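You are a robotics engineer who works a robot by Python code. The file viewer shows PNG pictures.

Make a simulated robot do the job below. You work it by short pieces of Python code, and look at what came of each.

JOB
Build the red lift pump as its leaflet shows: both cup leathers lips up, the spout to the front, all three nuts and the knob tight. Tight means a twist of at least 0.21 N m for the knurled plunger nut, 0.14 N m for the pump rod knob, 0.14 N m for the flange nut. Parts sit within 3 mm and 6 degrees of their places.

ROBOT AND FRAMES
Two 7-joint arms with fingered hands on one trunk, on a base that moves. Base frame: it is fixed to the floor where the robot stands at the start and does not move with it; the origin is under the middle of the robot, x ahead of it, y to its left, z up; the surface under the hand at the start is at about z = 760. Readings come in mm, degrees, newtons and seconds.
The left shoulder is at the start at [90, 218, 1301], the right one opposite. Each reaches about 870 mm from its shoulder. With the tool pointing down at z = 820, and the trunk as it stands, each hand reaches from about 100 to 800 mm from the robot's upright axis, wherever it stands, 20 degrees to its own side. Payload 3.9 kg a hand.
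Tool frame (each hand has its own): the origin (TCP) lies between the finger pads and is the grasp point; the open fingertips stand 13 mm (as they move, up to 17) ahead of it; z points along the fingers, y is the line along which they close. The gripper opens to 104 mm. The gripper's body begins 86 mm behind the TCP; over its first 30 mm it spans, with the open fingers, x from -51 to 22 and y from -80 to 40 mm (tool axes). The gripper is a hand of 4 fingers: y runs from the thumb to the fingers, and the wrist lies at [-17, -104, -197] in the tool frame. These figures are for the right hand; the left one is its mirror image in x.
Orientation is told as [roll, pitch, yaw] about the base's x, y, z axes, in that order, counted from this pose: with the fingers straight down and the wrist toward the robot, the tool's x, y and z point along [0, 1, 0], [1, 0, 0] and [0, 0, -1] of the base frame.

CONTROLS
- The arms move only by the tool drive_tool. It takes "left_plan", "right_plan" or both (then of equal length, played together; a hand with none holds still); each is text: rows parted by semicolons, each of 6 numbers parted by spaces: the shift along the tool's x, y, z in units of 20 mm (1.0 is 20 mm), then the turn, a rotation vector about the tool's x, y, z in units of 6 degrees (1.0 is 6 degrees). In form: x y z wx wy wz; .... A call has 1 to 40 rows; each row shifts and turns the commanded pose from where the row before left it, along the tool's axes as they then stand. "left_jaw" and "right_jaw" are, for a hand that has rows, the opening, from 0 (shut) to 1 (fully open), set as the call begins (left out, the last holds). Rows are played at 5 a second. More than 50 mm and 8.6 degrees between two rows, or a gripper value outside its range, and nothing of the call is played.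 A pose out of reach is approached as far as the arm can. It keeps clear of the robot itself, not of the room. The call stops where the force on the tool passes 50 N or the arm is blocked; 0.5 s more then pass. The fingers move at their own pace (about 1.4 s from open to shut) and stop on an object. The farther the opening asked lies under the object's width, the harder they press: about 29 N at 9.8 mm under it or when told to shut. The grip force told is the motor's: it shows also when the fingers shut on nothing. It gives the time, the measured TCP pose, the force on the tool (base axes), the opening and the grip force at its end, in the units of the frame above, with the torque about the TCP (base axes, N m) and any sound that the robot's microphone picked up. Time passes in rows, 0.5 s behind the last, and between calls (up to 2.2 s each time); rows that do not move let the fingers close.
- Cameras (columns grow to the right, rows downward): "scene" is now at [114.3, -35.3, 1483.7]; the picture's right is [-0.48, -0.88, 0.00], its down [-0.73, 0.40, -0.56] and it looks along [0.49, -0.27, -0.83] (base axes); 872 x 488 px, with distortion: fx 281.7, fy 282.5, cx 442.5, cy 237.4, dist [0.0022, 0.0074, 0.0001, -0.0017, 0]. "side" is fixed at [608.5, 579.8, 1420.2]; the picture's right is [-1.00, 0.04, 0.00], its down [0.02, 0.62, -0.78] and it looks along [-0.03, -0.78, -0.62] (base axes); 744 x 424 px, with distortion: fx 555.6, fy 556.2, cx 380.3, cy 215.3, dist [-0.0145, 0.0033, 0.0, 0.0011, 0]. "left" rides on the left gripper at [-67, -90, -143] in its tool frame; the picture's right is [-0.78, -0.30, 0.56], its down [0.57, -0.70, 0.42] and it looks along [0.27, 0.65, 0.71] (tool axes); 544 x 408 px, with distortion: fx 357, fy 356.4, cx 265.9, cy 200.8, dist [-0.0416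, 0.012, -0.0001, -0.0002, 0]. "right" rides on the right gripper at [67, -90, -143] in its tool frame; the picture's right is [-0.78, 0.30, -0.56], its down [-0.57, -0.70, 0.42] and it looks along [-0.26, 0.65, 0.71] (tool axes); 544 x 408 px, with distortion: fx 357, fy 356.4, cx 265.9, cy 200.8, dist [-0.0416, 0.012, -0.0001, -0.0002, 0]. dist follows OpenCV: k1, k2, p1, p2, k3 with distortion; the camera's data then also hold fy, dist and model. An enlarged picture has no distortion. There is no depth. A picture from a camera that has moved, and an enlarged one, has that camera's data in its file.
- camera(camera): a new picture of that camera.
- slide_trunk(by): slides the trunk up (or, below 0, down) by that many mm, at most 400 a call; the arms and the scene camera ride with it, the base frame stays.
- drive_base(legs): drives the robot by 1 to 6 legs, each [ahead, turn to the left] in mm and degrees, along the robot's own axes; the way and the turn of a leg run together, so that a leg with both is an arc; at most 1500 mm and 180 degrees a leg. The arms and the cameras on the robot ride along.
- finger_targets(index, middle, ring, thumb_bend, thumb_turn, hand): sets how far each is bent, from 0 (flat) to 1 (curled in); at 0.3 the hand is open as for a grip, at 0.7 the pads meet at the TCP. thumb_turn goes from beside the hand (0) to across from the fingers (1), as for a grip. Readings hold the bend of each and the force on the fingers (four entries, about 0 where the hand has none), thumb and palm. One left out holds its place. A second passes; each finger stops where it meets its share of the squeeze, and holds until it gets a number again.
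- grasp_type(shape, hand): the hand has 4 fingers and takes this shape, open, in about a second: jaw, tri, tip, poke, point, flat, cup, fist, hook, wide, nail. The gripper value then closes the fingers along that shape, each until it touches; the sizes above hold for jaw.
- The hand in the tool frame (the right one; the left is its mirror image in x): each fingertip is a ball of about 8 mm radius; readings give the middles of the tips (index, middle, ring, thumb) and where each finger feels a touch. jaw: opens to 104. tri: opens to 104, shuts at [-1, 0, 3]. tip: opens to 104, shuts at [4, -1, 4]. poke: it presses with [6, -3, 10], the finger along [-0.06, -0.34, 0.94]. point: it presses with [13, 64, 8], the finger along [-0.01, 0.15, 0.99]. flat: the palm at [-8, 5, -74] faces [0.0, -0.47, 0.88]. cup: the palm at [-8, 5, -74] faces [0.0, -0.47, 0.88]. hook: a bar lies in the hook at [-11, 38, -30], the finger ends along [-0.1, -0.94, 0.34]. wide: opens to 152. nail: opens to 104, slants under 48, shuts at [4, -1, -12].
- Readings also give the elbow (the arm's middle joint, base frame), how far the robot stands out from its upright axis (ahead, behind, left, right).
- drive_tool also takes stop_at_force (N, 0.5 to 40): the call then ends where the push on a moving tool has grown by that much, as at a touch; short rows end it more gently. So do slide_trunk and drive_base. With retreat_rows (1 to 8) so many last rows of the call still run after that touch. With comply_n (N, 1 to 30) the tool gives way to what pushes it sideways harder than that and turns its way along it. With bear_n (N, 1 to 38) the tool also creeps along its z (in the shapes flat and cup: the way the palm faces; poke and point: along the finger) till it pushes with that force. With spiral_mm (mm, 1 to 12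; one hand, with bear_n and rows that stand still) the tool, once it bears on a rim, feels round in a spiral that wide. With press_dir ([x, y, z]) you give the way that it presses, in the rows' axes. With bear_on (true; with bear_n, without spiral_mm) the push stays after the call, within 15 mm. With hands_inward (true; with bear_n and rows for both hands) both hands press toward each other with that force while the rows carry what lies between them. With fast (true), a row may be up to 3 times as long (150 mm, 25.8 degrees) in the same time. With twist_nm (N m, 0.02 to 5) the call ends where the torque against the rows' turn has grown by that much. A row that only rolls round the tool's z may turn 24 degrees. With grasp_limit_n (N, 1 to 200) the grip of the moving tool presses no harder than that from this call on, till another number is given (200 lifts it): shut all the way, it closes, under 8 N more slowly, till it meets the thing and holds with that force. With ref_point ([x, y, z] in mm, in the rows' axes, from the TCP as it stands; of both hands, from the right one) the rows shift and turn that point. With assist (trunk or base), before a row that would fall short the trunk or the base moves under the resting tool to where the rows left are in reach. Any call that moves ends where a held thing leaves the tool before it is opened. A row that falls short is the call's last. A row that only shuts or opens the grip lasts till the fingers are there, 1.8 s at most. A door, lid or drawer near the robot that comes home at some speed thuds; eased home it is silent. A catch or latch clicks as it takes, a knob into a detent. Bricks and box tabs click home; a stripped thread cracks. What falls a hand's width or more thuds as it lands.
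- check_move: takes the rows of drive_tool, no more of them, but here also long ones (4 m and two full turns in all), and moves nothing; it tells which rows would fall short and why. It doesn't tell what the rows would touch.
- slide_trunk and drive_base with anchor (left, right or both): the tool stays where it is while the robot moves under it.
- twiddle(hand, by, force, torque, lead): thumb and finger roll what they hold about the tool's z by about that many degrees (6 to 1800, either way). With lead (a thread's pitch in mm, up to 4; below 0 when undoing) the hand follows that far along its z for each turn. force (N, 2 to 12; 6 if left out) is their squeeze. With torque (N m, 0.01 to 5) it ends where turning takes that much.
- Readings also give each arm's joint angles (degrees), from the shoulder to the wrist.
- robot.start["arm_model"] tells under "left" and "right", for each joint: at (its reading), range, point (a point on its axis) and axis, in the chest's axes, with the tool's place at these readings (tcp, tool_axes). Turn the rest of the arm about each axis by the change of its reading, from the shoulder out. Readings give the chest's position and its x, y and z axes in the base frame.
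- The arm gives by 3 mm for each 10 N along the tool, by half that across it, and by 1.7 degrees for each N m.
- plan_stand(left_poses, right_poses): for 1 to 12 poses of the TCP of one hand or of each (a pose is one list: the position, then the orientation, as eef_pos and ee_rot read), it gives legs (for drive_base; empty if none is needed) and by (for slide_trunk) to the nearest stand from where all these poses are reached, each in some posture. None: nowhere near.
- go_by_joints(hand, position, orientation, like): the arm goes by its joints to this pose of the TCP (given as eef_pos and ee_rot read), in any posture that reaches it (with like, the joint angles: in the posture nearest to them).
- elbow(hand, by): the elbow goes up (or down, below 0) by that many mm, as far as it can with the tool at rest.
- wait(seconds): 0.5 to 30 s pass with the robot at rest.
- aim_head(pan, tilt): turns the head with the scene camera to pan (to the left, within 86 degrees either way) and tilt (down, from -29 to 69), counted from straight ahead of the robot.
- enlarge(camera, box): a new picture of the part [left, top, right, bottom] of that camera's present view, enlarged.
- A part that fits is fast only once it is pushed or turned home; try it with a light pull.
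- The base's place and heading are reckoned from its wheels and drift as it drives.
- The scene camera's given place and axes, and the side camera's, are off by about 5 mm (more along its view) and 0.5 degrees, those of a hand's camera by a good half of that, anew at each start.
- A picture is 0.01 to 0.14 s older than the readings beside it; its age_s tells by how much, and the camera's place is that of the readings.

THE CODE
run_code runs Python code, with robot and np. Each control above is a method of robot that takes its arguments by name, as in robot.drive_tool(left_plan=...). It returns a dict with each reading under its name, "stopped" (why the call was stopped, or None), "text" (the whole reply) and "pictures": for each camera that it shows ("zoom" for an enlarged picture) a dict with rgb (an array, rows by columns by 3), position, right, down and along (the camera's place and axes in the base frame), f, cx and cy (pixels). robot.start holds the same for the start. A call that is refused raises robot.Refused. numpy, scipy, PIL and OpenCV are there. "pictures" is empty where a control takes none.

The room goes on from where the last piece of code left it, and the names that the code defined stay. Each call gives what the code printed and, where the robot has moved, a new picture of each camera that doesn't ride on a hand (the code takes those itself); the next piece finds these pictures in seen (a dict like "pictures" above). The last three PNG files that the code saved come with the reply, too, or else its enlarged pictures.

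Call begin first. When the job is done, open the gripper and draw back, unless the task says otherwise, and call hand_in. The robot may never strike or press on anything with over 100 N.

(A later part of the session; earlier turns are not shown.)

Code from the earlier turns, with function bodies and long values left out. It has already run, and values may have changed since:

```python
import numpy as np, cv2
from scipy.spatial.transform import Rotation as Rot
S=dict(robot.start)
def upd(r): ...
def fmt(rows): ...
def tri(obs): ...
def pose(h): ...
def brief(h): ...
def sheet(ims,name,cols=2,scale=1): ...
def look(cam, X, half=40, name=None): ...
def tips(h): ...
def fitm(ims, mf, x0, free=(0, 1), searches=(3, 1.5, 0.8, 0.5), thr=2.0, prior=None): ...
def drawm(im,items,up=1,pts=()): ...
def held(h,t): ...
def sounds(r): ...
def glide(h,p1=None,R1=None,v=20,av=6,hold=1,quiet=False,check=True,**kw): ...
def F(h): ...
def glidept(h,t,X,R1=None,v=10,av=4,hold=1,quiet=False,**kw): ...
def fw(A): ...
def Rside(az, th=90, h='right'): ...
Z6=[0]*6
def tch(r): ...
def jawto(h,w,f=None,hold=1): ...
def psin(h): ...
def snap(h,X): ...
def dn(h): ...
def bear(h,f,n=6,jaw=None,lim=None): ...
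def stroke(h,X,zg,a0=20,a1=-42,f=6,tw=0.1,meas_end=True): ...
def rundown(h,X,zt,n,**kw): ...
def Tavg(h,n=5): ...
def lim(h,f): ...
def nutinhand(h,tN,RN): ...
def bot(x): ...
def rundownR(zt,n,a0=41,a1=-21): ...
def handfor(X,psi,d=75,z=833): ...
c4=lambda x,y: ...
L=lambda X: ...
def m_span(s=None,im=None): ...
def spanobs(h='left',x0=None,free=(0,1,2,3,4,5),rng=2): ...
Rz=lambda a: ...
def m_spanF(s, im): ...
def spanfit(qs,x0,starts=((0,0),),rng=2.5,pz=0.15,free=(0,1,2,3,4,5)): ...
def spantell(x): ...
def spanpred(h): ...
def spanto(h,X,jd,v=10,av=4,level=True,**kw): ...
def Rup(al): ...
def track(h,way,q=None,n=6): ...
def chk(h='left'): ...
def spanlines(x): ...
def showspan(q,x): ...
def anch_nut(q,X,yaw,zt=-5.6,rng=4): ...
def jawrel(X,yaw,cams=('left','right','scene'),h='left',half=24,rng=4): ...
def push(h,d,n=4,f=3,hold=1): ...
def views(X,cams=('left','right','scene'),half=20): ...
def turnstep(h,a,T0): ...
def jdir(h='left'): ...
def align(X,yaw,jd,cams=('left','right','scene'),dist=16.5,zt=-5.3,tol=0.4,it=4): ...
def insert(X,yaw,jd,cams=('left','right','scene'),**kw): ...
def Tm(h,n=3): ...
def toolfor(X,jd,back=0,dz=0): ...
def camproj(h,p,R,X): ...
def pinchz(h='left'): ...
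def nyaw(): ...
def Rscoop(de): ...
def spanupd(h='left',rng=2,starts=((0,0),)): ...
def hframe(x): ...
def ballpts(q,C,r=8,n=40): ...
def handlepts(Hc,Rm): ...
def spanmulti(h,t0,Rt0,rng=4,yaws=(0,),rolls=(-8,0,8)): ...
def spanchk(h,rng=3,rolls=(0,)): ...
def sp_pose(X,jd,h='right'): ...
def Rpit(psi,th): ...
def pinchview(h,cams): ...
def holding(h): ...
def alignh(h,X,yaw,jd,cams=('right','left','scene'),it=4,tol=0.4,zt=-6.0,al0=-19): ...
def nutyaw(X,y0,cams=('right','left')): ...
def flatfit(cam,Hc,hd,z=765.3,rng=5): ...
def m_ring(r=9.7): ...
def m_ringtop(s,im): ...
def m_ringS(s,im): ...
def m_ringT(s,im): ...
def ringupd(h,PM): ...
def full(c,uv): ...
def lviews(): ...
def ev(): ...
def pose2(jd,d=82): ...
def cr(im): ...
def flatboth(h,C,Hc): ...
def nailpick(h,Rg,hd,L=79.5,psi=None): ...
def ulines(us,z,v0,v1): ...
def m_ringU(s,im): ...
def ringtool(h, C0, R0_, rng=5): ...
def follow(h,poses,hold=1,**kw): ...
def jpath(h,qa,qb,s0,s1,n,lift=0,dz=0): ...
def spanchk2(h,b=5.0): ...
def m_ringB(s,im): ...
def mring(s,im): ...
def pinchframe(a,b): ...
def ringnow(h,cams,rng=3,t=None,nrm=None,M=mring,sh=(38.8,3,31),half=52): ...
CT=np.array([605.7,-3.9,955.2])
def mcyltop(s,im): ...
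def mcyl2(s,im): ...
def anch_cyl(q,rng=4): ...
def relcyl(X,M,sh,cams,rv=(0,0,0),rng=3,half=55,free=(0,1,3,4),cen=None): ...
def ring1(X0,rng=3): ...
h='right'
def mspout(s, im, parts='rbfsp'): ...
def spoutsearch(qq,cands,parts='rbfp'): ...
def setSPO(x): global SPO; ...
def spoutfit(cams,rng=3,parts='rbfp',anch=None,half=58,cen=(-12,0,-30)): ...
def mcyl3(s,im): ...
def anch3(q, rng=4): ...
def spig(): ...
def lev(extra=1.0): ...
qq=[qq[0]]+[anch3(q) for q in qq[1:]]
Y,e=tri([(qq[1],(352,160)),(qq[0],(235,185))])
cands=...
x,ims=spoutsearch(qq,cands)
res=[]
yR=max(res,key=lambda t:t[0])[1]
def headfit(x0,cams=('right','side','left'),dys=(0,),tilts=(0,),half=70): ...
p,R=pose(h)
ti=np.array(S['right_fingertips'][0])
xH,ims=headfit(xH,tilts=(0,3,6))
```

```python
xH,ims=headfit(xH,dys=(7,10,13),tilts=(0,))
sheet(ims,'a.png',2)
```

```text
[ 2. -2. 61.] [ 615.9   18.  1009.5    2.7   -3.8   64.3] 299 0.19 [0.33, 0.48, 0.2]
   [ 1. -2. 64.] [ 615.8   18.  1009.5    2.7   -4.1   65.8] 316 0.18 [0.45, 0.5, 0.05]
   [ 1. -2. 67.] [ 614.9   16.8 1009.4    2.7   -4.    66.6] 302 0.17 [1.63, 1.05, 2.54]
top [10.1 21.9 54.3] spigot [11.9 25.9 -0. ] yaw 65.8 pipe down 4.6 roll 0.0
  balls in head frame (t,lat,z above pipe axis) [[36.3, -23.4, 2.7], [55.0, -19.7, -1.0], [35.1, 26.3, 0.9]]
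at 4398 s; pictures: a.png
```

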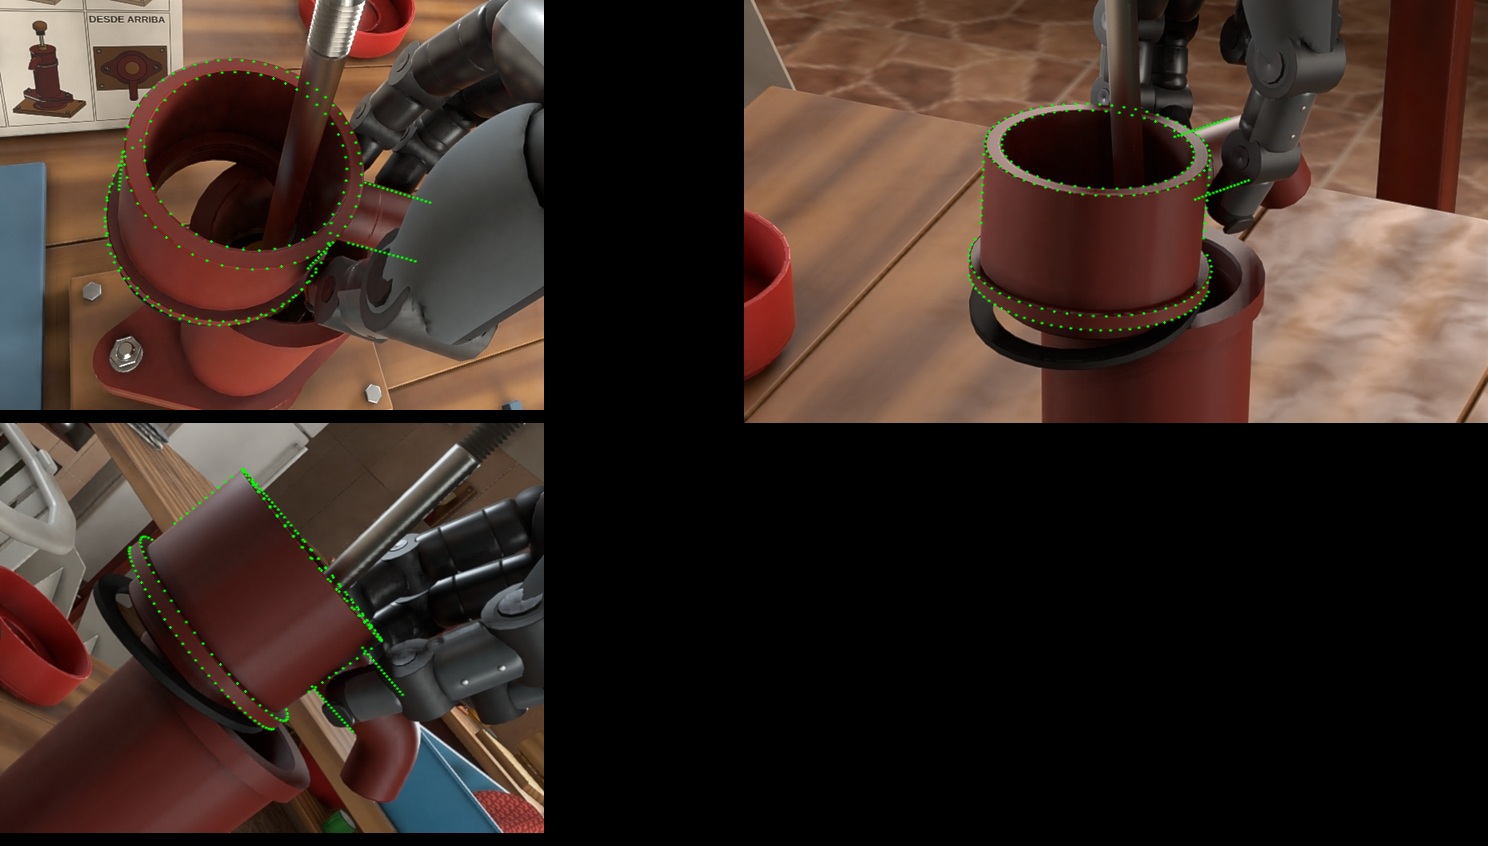

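```python
r=push(h,fw(245)*2.5+[0,0,-7],n=6,f=6,hold=0)
R=pose(h)[1];dd=R.T@(fw(245)*3.0+[0,0,-1])
r=upd(robot.drive_tool(right_plan=fmt([np.r_[dd/20/4,0,0,0]]*4+[Z6]*4),right_jaw=0.1,grasp_limit_n=5));sounds(r);brief(h);print(tch(S))
upd(robot.wait(seconds=1.5));brief(h)
xH,ims=headfit(xH,dys=(0,-6),tilts=(0,3,6))
sheet(ims,'a.png',2)
```

```text
right p [596.4 -20.  983.8] rpy [ 16.6  -0.2 -35.9] F [-0.4 -3.5 -1.2] T [-0.06  0.06 -0.04] w 31.0 gf 0.1 ff [0.0, 0.0, 0.0, 0.0, 0.1, 0.0] stop: None
right p [596.3 -24.9 985.1] rpy [ 16.4  -0.2 -35.8] F [ 0.6 -2.9  0.3] T [ 0.33 -0.07  0.09] w 14.6 gf 4.8 ff [0.1, 0.4, 0.0, 0.1, 1.0, 0.0] stop: None
['right_touch: [-, -, -, [-1.9, -11.6, 0.4]]']
right p [596.  -23.8 985.9] rpy [ 16.7  -0.2 -35.9] F [ 0.7 -4.3  0.7] T [-0.19  0.09 -0.09] w 12.2 gf 5.3 ff [0.0, 0.1, 0.0, 0.0, 0.0, 0.0] stop: None
   [ 3. -4. 66.] [ 611.1   16.1 1010.6    4.3   -4.7   69.2] 229 0.21 [2.3, 1.46, 0.88]
   [ 4. -7. 66.] [ 609.3   16.9 1009.7    5.7   -5.5   67.3] 346 0.15 [0.22, 0.11, 0.31]
   [ 6. -9. 66.] [ 608.6   16.2 1009.7    5.9   -5.7   64.3] 302 0.17 [1.02, 1.44, 2.36]
   [ 3. -4. 60.] [ 611.    15.2 1010.4    3.8   -4.5   61.2] 225 0.2 [1.77, 1.14, 0.68]
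   [ 5. -6. 60.] [ 609.2   16.9 1009.7    6.1   -5.1   60.2] 339 0.15 [0.27, 0.08, 0.33]
   [ 7. -9. 60.] [ 607.9   16.  1010.     6.1   -5.6   56.4] 285 0.16 [1.31, 1.97, 3.16]
top [ 3.6 20.8 54.5] spigot [ 4.8 27.8  0.5] yaw 67.3 pipe down 7.3 roll 1.6
  balls in head frame (t,lat,z above pipe axis) [[39.7, -14.7, -1.2], [59.2, -17.1, -4.6], [41.0, 6.4, -2.7]]
at 4405 s; pictures: scene, side, a.png
```

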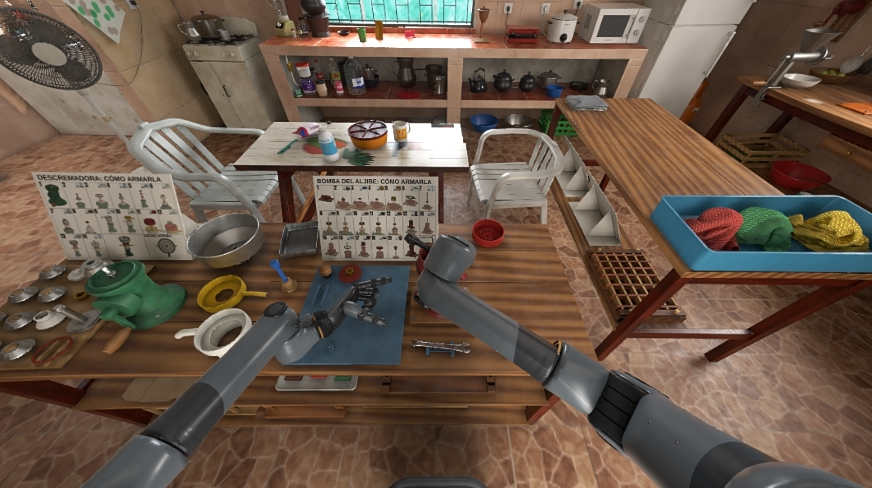

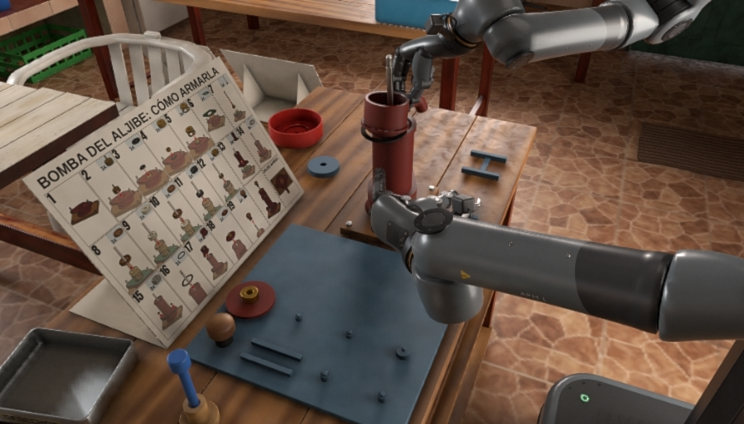

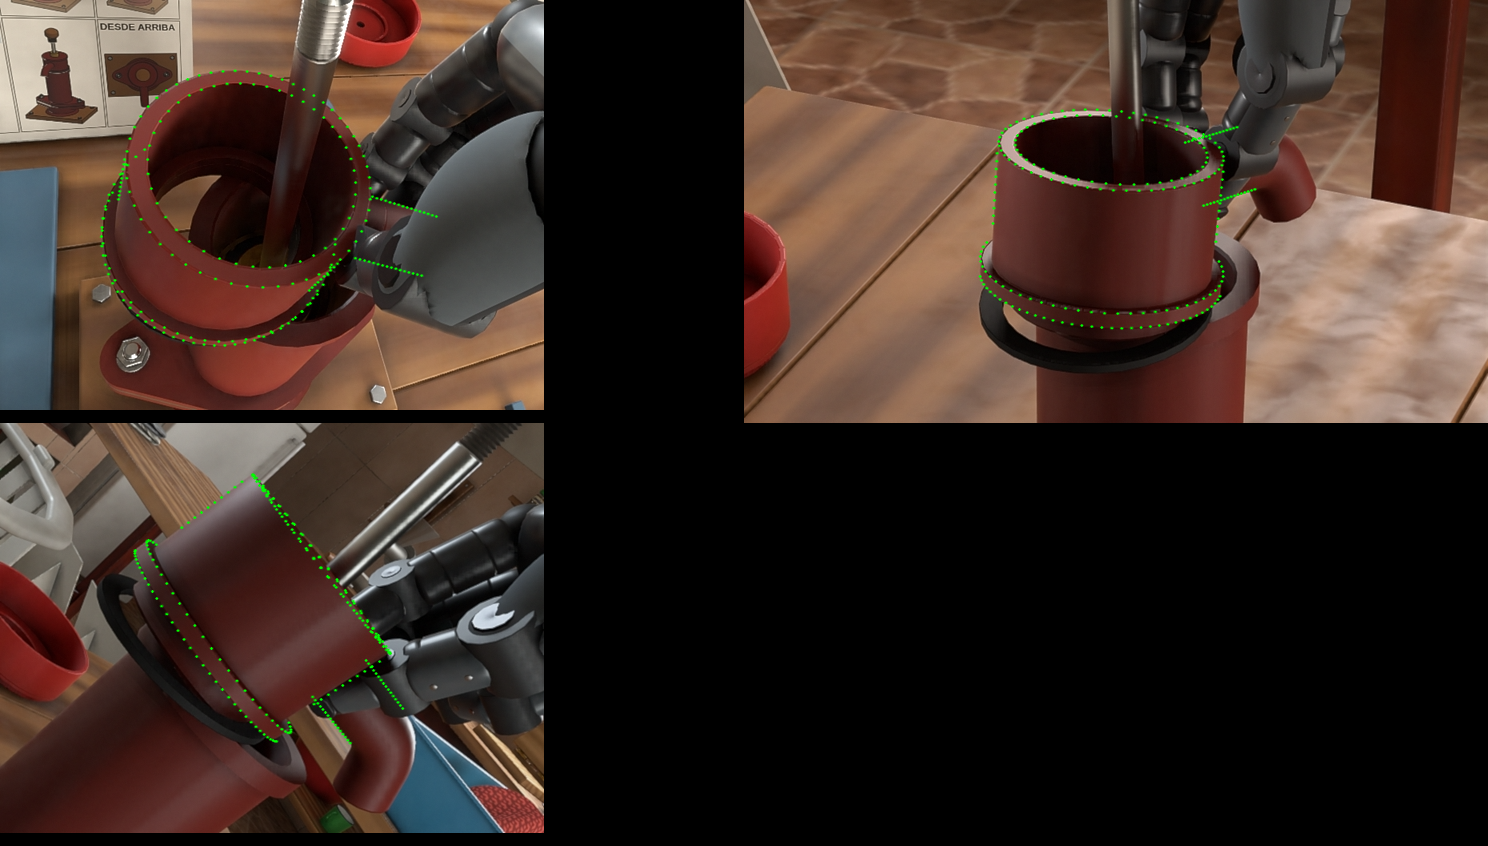

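```python
R=pose(h)[1];dd=R.T@(fw(65)*2.5+[0,0,2])
r=upd(robot.drive_tool(right_plan=fmt([np.r_[dd/20/4,0,0,0]]*4+[Z6]*3),right_jaw=0.3));sounds(r);brief(h);print(tch(S))
upd(robot.wait(seconds=1.5));brief(h)
xH,ims=headfit(xH,dys=(0,),tilts=(0,3,6))
jawto('left',0.28,hold=3);print(S['left_fingertips'])
sheet(ims,'a.png',2)
Rl=Rside(-100,70,'left')
track('left',[((600,170,990),Rl),((617,60,984),Rl),((612,30,984),Rl)])
```

```text
right p [596.  -18.6 986.8] rpy [ 16.6  -0.1 -35.8] F [-1.  -1.7 -1.5] T [ 0.07 -0.05 -0.01] w 31.4 gf 0.1 ff [0.0, 0.1, 0.0, 0.0, 0.0, 0.0] stop: None
[]
right p [595.4 -19.8 986.2] rpy [ 16.6  -0.1 -35.8] F [-0.7 -3.3 -0.7] T [ 0.08 -0.05  0.01] w 31.2 gf 0.1 ff [0.0, 0.0, 0.0, 0.0, 0.1, 0.0] stop: None
   [ 6. -6. 67.] [ 610.5   13.2 1009.3    4.9   -6.3   68.2] 154 0.21 [1.31, 1.07, 2.06]
   [ 7. -8. 67.] [ 608.7    9.1 1009.7    8.6  -10.3   66.6] 244 0.21 [2.28, 1.38, 3.58]
   [  9. -11.  67.] [ 610.2   10.1 1009.6    9.5  -10.7   66.6] 320 0.17 [0.41, 0.47, 0.09]
top [ 4.5 14.  54.4] spigot [ 7.8 26.4  1.4] yaw 66.7 pipe down 13.4 roll 1.9
  balls in head frame (t,lat,z above pipe axis) [[33.7, -25.1, 2.6], [53.3, -20.6, 0.5], [33.2, 25.4, -2.4]]
[[-9.2, 21.7, 4.1], [11.0, -2.4, -46.3], [29.6, -6.7, -54.7], [0.5, -23.4, 3.5]]
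    0.5 [ 11.  41. -22.  80. 128. -42. -13.] 0.0 36 [ 152.  401. 1144.]
    1.0 [ 23.  43. -25.  72. 125. -50. -10.] 0.0 39 [ 204.  401. 1170.]
    0.5 [ 25.  39. -29.  74. 122. -43.  -7.] 0.0 42 [ 216.  384. 1163.]
    1.0 [ 28.  35. -34.  74. 118. -38.  -4.] 0.0 46 [ 232.  363. 1158.]
    0.5 [ 28.  35. -35.  75. 117. -36.  -2.] 0.0 47 [ 233.  360. 1157.]
    1.0 [ 29.  34. -37.  76. 116. -33.  -1.] 0.0 48 [ 234.  357. 1156.]
at 4416 s; pictures: scene, side, a.png
```

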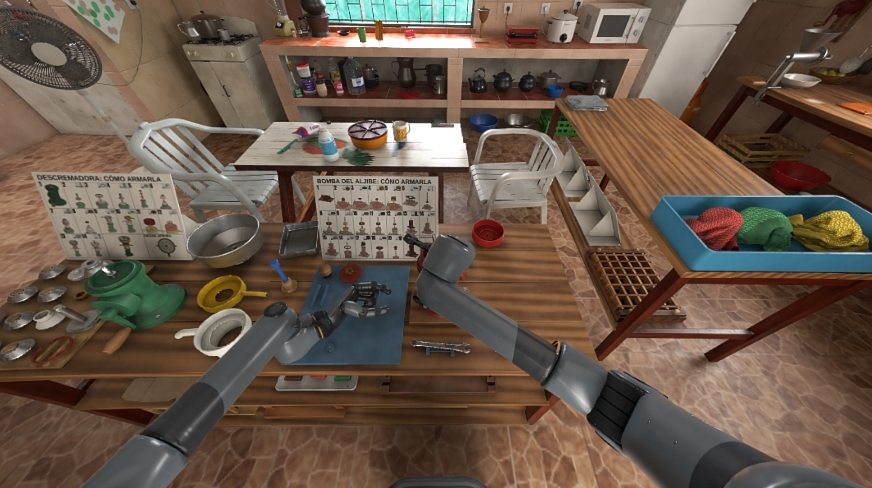

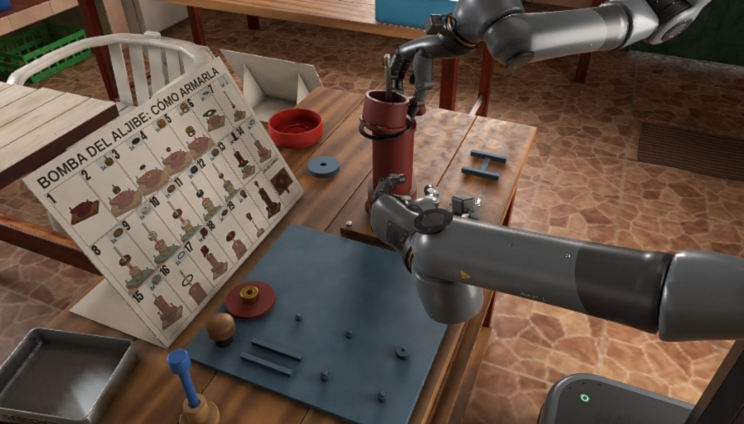

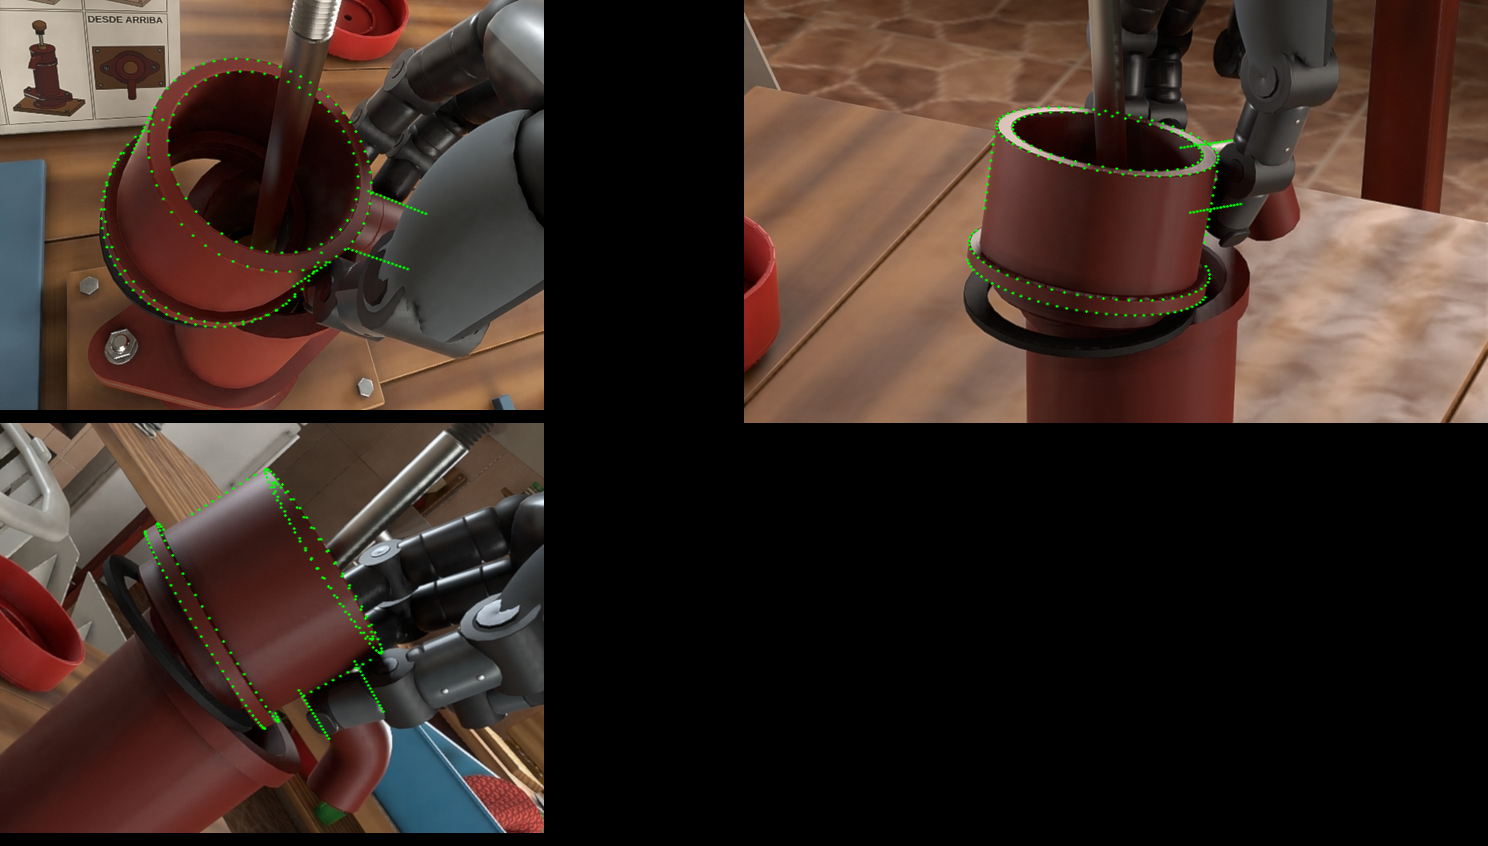

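```python
tl=np.array(S['left_fingertips']);PF2=pinchframe(tl[0],tl[3]);pm2=(tl[0]+tl[3])/2
Rm=Rot.from_rotvec(np.radians(xH[3:6])).as_matrix();A=xH[:3]+Rm@[0,0,-29];Bm=A+Rm@(Rz(7)@[37.8,0,0]);print((Bm-CT).round(1))
Rl=Rside(-106,68,'left')@PF2.T
glide('left',(600,170,1000),Rl,v=15,hold=0)
glidept('left',pm2,Bm+fw(74)*40+[0,0,3],Rl,v=10,hold=1)
glidept('left',pm2,Bm+fw(74)*8,Rl,v=5,hold=2,stop_at_force=2)
print((tips('left')[[0,3]]-CT).round(1));brief('right')
qs=[look(c,CT+[8,25,25],70) for c in ('right','left','side')]
sheet([q['rgb'] for q in qs],'a.png',2)
```

```text
[16.5 55.9 35. ]
left p [600.3 169.2 999.1] rpy [-67.7  10.9 -10.8] F [0.3 0.3 0.8] T [-0.05  0.02  0.06] w 30.3 gf 0.0 ff [0.0, 0.1, 0.0, 0.0, 0.0, 0.0] stop: None
  at [632.4  89.8 994.1] F [-0.4  0.8 -0.7] [34.7, 39.6, -38.0, 70.2, 114.7, -43.7, 10.6] 
  at [624.1  60.8 990.3] F [ 0.1 -0.1  0.1] [34.9, 39.1, -41.2, 73.3, 114.0, -39.4, 13.2] 
[[40.6 58.3 35.2]
 [-3.8 71.  35.1]]
right p [595.9 -19.6 986.4] rpy [ 16.6  -0.1 -35.9] F [-1.1 -4.3  1.2] T [-0.09 -0.09 -0.13] w 31.1 gf 0.0 ff [0.0, 0.0, 0.1, 0.0, 0.1, 0.0] stop: None
at 4426 s; pictures: scene, side, a.png
```

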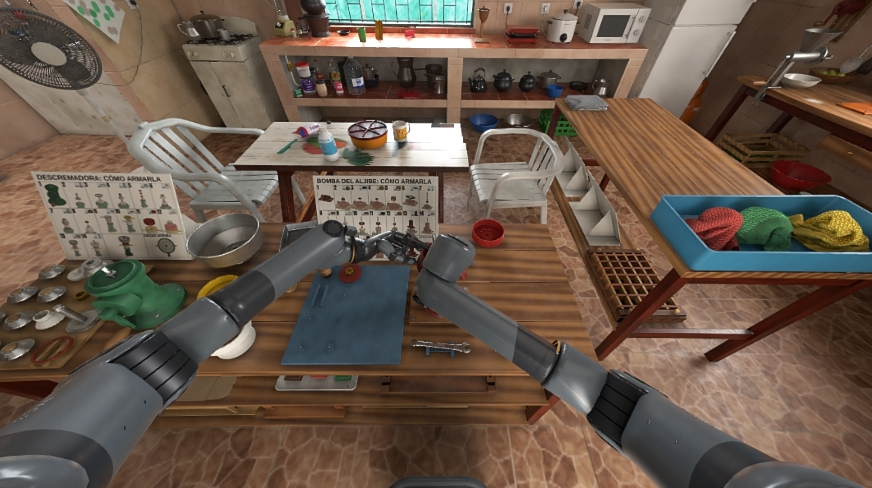

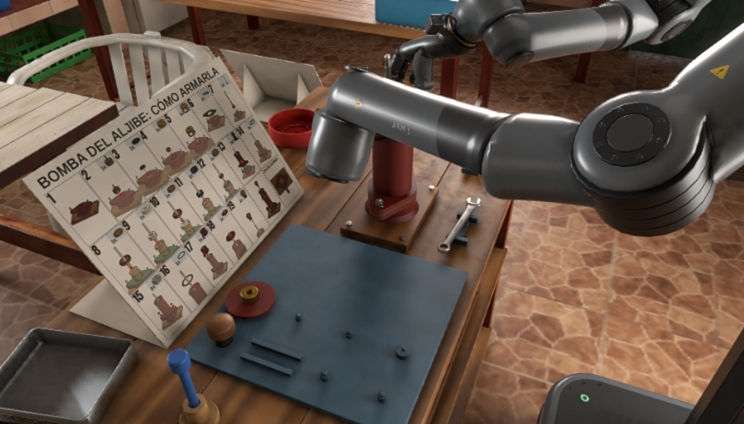

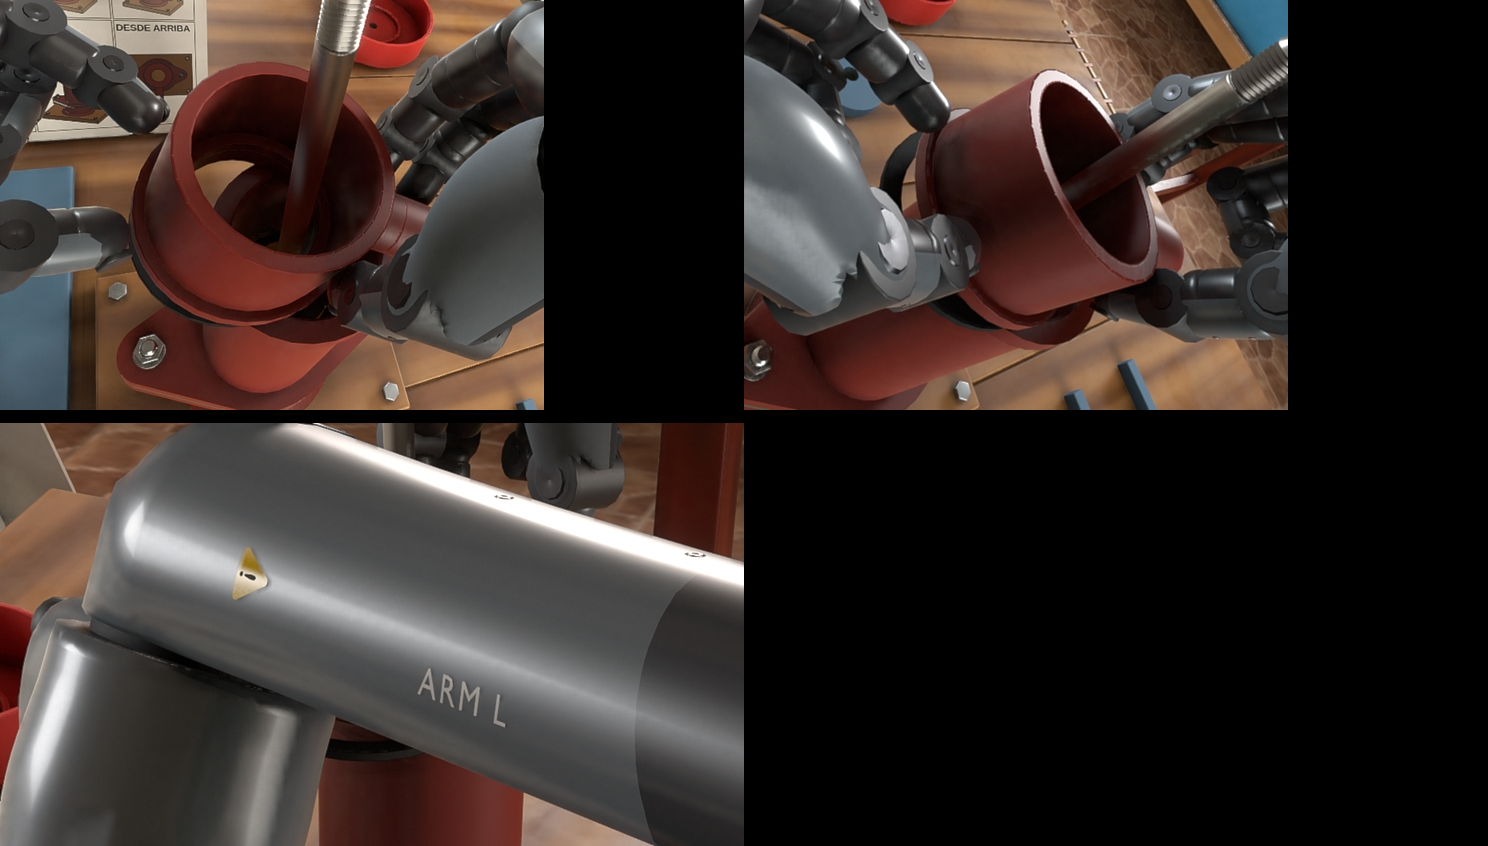

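```python
def both(dl,dr,n=6,hold=1,**kw):
    rows={}
    for hh,d in (('left',dl),('right',dr)):
        R=pose(hh)[1];rows[hh+'_plan']=fmt([np.r_[R.T@np.array(d,float)/20/n,0,0,0]]*n+[np.zeros(6)]*hold)
    r=upd(robot.drive_tool(**rows,**kw));sounds(r);print('L',pose('left')[0].round(1),F('left').round(1),' R',pose('right')[0].round(1),F('right').round(1),r.get('stopped') or '');return r
def headfit2(x0,shift=(0,0,0),tilts=(-3,0,3),dys=(0,)):
    x0=x0.copy();x0[:3]+=shift
    qq=[look(c,x0[:3]+[0,0,-32],70) for c in ('right','left')]
    R0_=Rot.from_rotvec(np.radians(x0[3:6])).as_matrix();cands=[]
    for dy in dys:
      for t in tilts:
        Q=Rot.from_rotvec(-R0_[:,1]*np.radians(t)).as_matrix();piv=x0[:3]+R0_@[0,0,-22];cands.append((piv+Q@(x0[:3]-piv),Q@R0_@Rz(dy)))
    x,ims=spoutsearch(qq,cands);Rm=Rot.from_rotvec(np.radians(x[3:6])).as_matrix()
    print('top',(x[:3]-CT).round(1),'spigot',(x[:3]+Rm@[0,0,-54.5]-CT).round(1),'yaw',np.degrees(np.arctan2(Rm[1,0],Rm[0,0])).round(1),'pipe down',np.degrees(np.arcsin(Rm[2,0])).round(1),'roll',np.degrees(np.arcsin(Rm[2,1])).round(1))
    return x,ims
r=push('left',fw(254)*12+[0,0,-1],n=10,f=2.5)
both(fw(254)*7+[0,0,-2.5],fw(250)*6.5+[0,0,1],n=7,stop_at_force=8)
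xH,ims=headfit2(xH,fw(254)*6)
sheet(ims,'a.png',2)
```

```text
left p [622.8  55.5 987. ] rpy [-67.8  10.9 -10.5] F [2.1 2.6 1.5] T [-0.03  0.04 -0.03] w 31.1 gf 0.1 ff [0.1, 0.0, 0.0, 0.1, 0.0, 0.0] stop: None
L [623.1  50.9 985.6] [ 0.9 10.2  3.9]  R [593.3 -30.2 985.8] [-2.2 -9.  -1.9] 
   [ 8. -8. 67.] [ 607.1    4.4 1009.9    6.5  -12.6   67.8] 145 0.19 [0.57, 0.57]
   [ 10. -11.  67.] [ 608.2    0.2 1009.4   10.3  -12.6   67.5] 136 0.22 [0.5, 0.5]
   [ 11. -13.  66.] [ 607.5    0.6 1009.5   12.   -16.2   69.6] 218 0.17 [0.24, 0.24]
top [ 1.8  4.5 54.3] spigot [ 7.4 21.3  2.7] yaw 70.2 pipe down 18.9 roll 0.4
at 4433 s; pictures: scene, side, a.png
```

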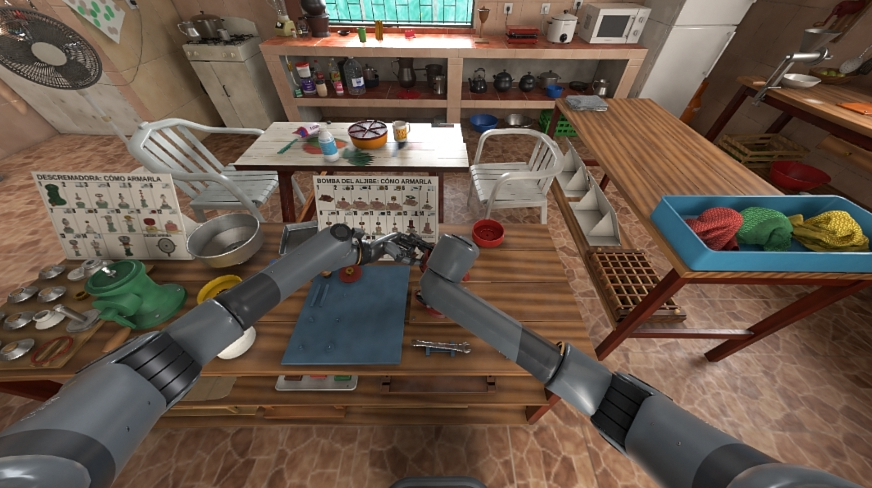

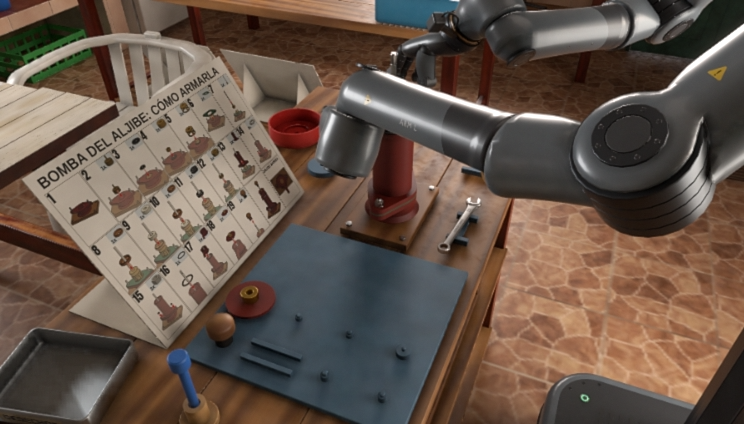

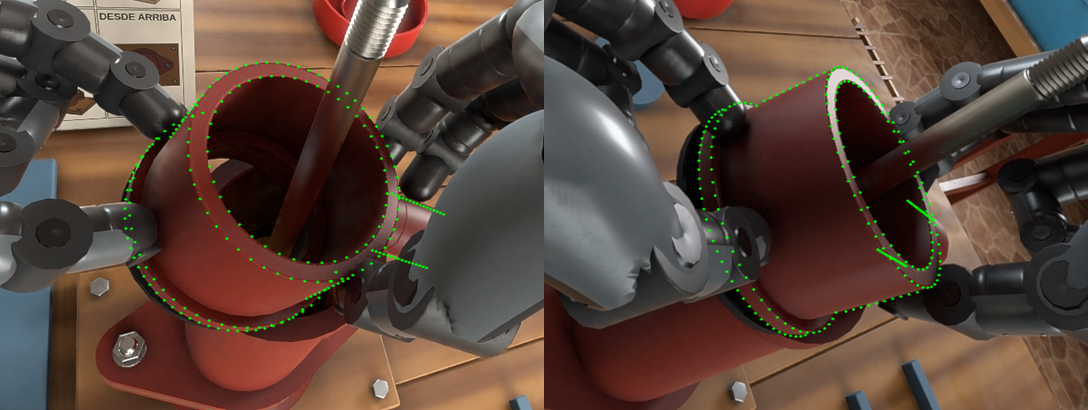

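```python
both(fw(254)*1+[0,0,-6],fw(250)*1.5+[0,0,5],n=8,stop_at_force=12)
print((tips('left')[[0,3]]-CT).round(1),(tips('right')[[0,1,3]]-CT).round(1))
xH,ims=headfit2(xH,(0,0,0),tilts=(-9,-6,-3,0))
sheet(ims,'a.png',2)
```

```text
L [620.3  48.4 982.6] [ 2.4 10.9  6.1]  R [592.5 -30.6 993. ] [-2.5 -8.9  0.8] 
[[35.1 41.1 30.6]
 [-8.3 53.6 30.4]] [[ 12.9 -33.7  36.4]
 [  0.6 -48.8  31. ]
 [-34.4 -12.1  34.4]]
   [ 6. -8. 70.] [ 608.4    2.  1009.     8.8  -11.8   71.4] 215 0.18 [0.5, 0.5]
   [  8. -11.  70.] [ 608.3    2.2 1009.2    8.7  -11.9   71.4] 228 0.17 [0.45, 0.45]
   [ 10. -14.  70.] [ 608.4    2.  1009.1    9.   -11.7   69. ] 209 0.18 [0.52, 0.52]
   [ 12. -16.  70.] [ 608.3    2.2 1009.2    9.1  -11.4   68.7] 200 0.18 [0.3, 0.3]
top [ 2.6  6.1 54. ] spigot [ 6.7 18.4  1. ] yaw 71.7 pipe down 13.8 roll 0.0
at 4438 s; pictures: scene, side, a.png
```

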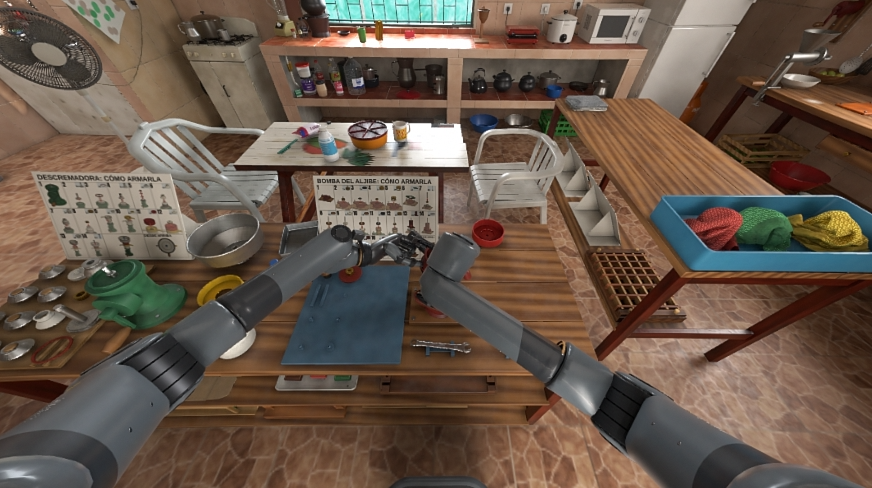

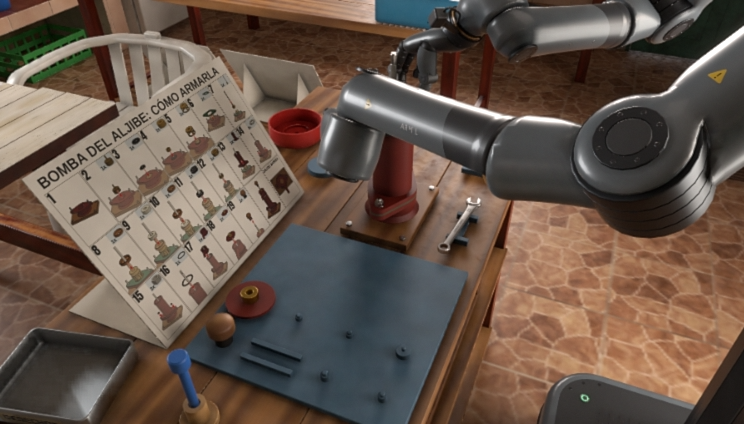

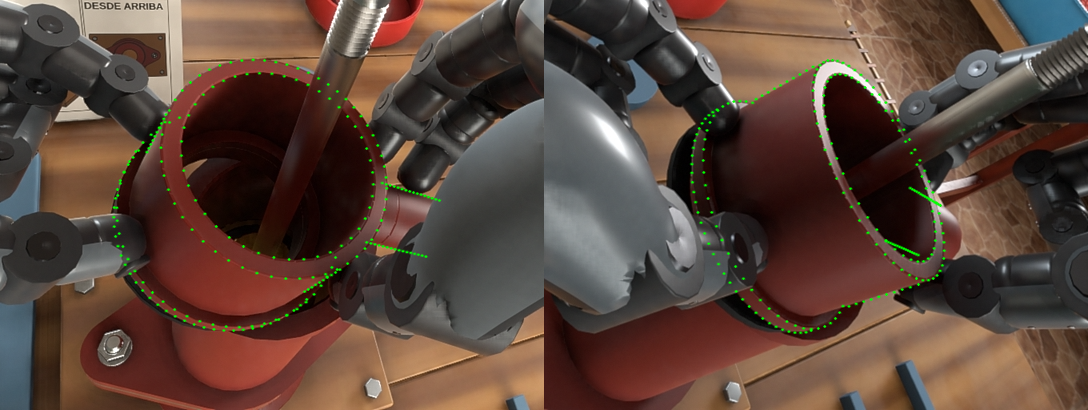

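```python
both(fw(250)*4.5+[0,0,-1.5],fw(250)*5+[0,0,3.5],n=8,stop_at_force=12)
print((tips('left')[[0,3]]-CT).round(1),(tips('right')[[0,1,3]]-CT).round(1))
xH,ims=headfit2(xH,fw(250)*4.5,tilts=(-6,-3,0))
sheet(ims,'a.png',2)
```

```text
L [620.2  47.5 980.7] [2.8 5.2 5.6]  R [591.7 -37.2 999. ] [-2.4 -6.9  0.8] 
[[29.1 41.6 28. ]
 [-2.  52.4 28.5]] [[ 12.2 -40.2  42.4]
 [  1.1 -56.9  36.6]
 [-35.5 -19.2  40.3]]
   [ 5. -7. 72.] [ 606.7   -2.  1008.5    7.2  -11.6   75. ] 225 0.16 [0.42, 0.42]
   [ 7. -9. 72.] [ 606.5   -2.  1008.6    7.2  -11.8   74.9] 232 0.13 [0.22, 0.22]
   [  9. -12.  71.] [ 606.7   -2.  1008.6    7.7  -11.1   69.7] 242 0.13 [0.31, 0.31]
top [ 1.   1.9 53.4] spigot [ 5.1 13.2  0.2] yaw 70.0 pipe down 12.7 roll -0.1
at 4442 s; pictures: scene, side, a.png
```

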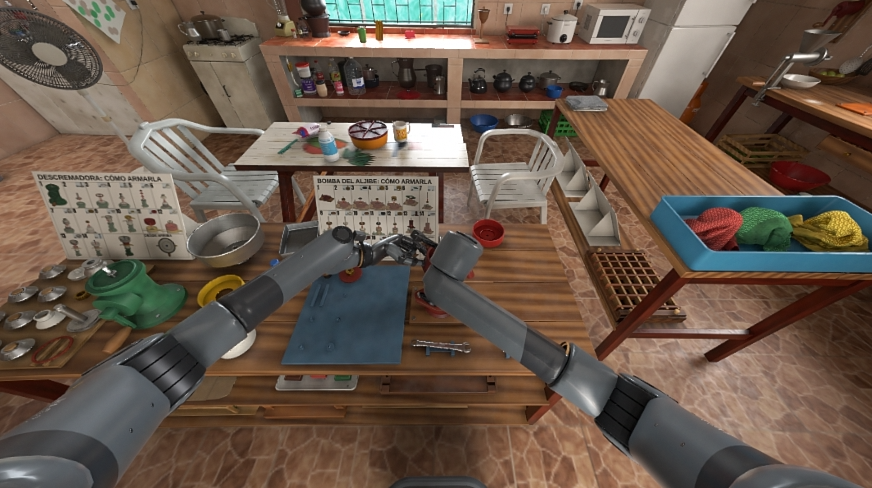

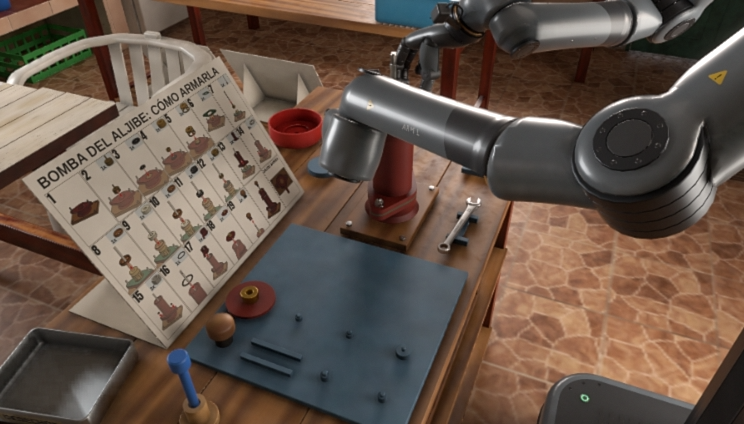

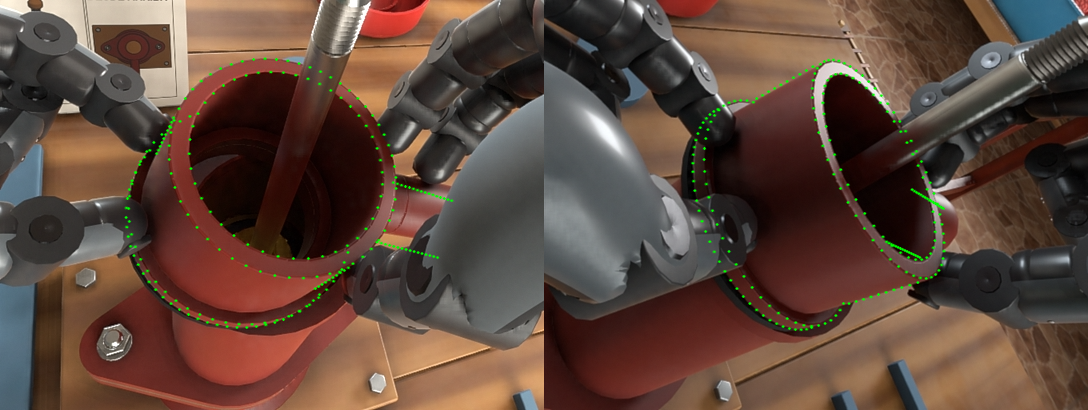

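```python
both(fw(250)*5+[0,0,-2.5],fw(250)*1.5+[0,0,-1],n=8,stop_at_force=12)
print((tips('left')[[0,3]]-CT).round(1),(tips('right')[[0,1,3]]-CT).round(1),S['left_gripper_width'])
xH,ims=headfit2(xH,fw(250)*3,tilts=(-6,-3,0))
sheet(ims,'a.png',2)
```

```text
L [619.1  42.6 977.9] [4.1 8.1 7. ]  R [590.6 -37.  997.9] [-1.1 -7.8  3.3] 
[[30.7 36.5 25. ]
 [-7.8 48.2 25.2]] [[ 11.1 -40.   41.4]
 [ -0.7 -55.3  36.3]
 [-34.6 -21.7  39.5]] 24.0
   [ 4. -6. 70.] [ 607.4   -2.6 1008.3    6.8   -8.5   71.7] 193 0.18 [0.31, 0.31]
   [ 6. -8. 70.] [ 607.2   -2.6 1008.4    6.6   -8.9   71.8] 218 0.15 [0.12, 0.12]
   [  8. -11.  70.] [ 606.9   -2.5 1008.5    7.2   -8.4   66.5] 221 0.15 [0.15, 0.15]
top [ 1.2  1.4 53.3] spigot [ 3.9 10.9 -0.3] yaw 66.5 pipe down 10.4 roll 1.3
at 4447 s; pictures: scene, side, a.png
```

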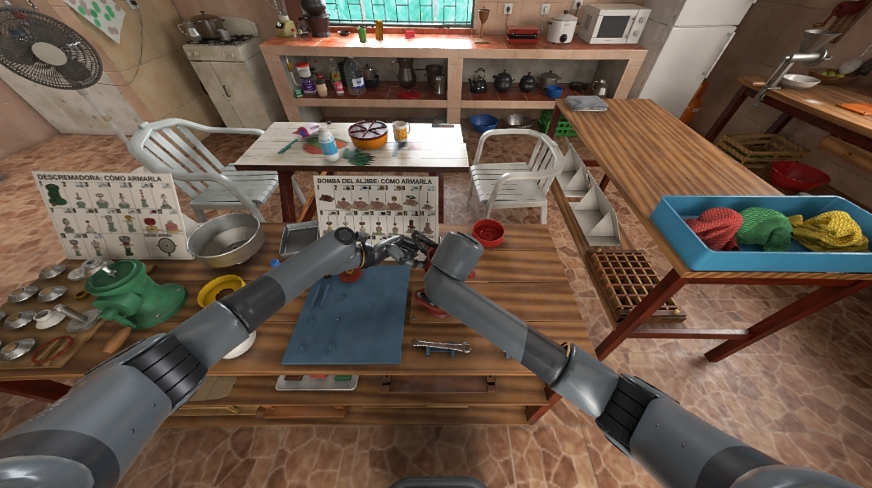

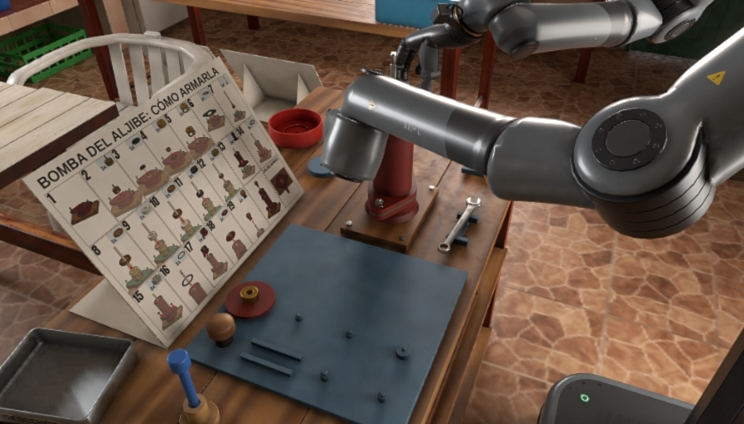

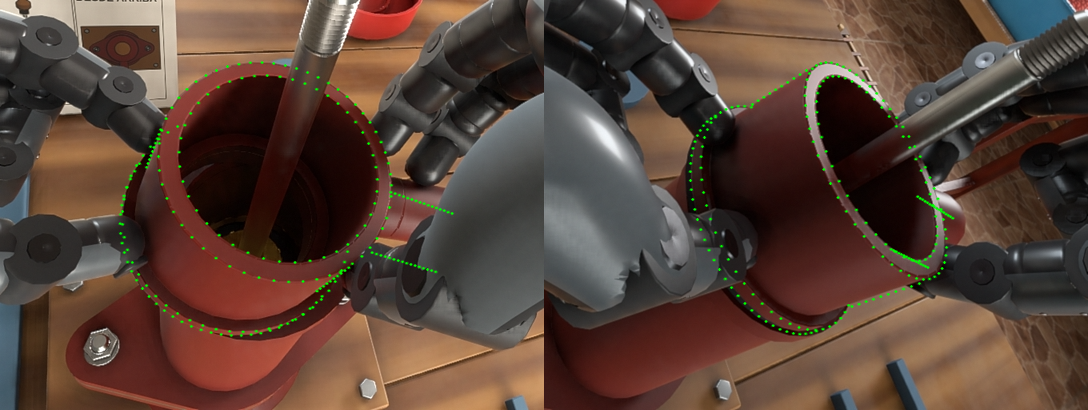

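```python
both(fw(250)*5+[0,0,0],fw(250)*3+[0,0,1],n=8,stop_at_force=12)
print((tips('left')[[0,3]]-CT).round(1),(tips('right')[[0,1,3]]-CT).round(1),S['left_gripper_width'])
xH,ims=headfit2(xH,fw(250)*3,tilts=(-4,-2,0),dys=(5,))
q=look('scene',CT+[0,0,10],60)
sheet(ims+[q['rgb']],'a.png',2)
```

```text
L [617.9  41.7 975.1] [ 3.3 19.1  5.4]  R [590.5 -39.3 998.2] [ -1.9 -10.3   5.4] 
[[30.1 35.5 22.4]
 [-9.1 47.3 22.5]] [[ 10.4 -40.7  41.7]
 [ -1.2 -57.3  37. ]
 [-33.7 -24.6  40.5]] 24.1
   [ 5. -5. 72.] [ 606.5   -3.4 1008.3    5.8   -5.8   73.4] 181 0.21 [0.47, 0.47]
   [ 6. -7. 72.] [ 606.5   -3.5 1008.3    5.8   -5.9   73.4] 183 0.21 [0.47, 0.47]
   [ 7. -9. 71.] [ 606.3   -3.7 1008.4    5.9   -5.3   69.2] 173 0.21 [0.56, 0.56]
top [ 0.8  0.4 53.1] spigot [ 1.9  7.7 -0.9] yaw 73.4 pipe down 7.6 roll 1.0
at 4454 s; pictures: scene, side, a.png
```

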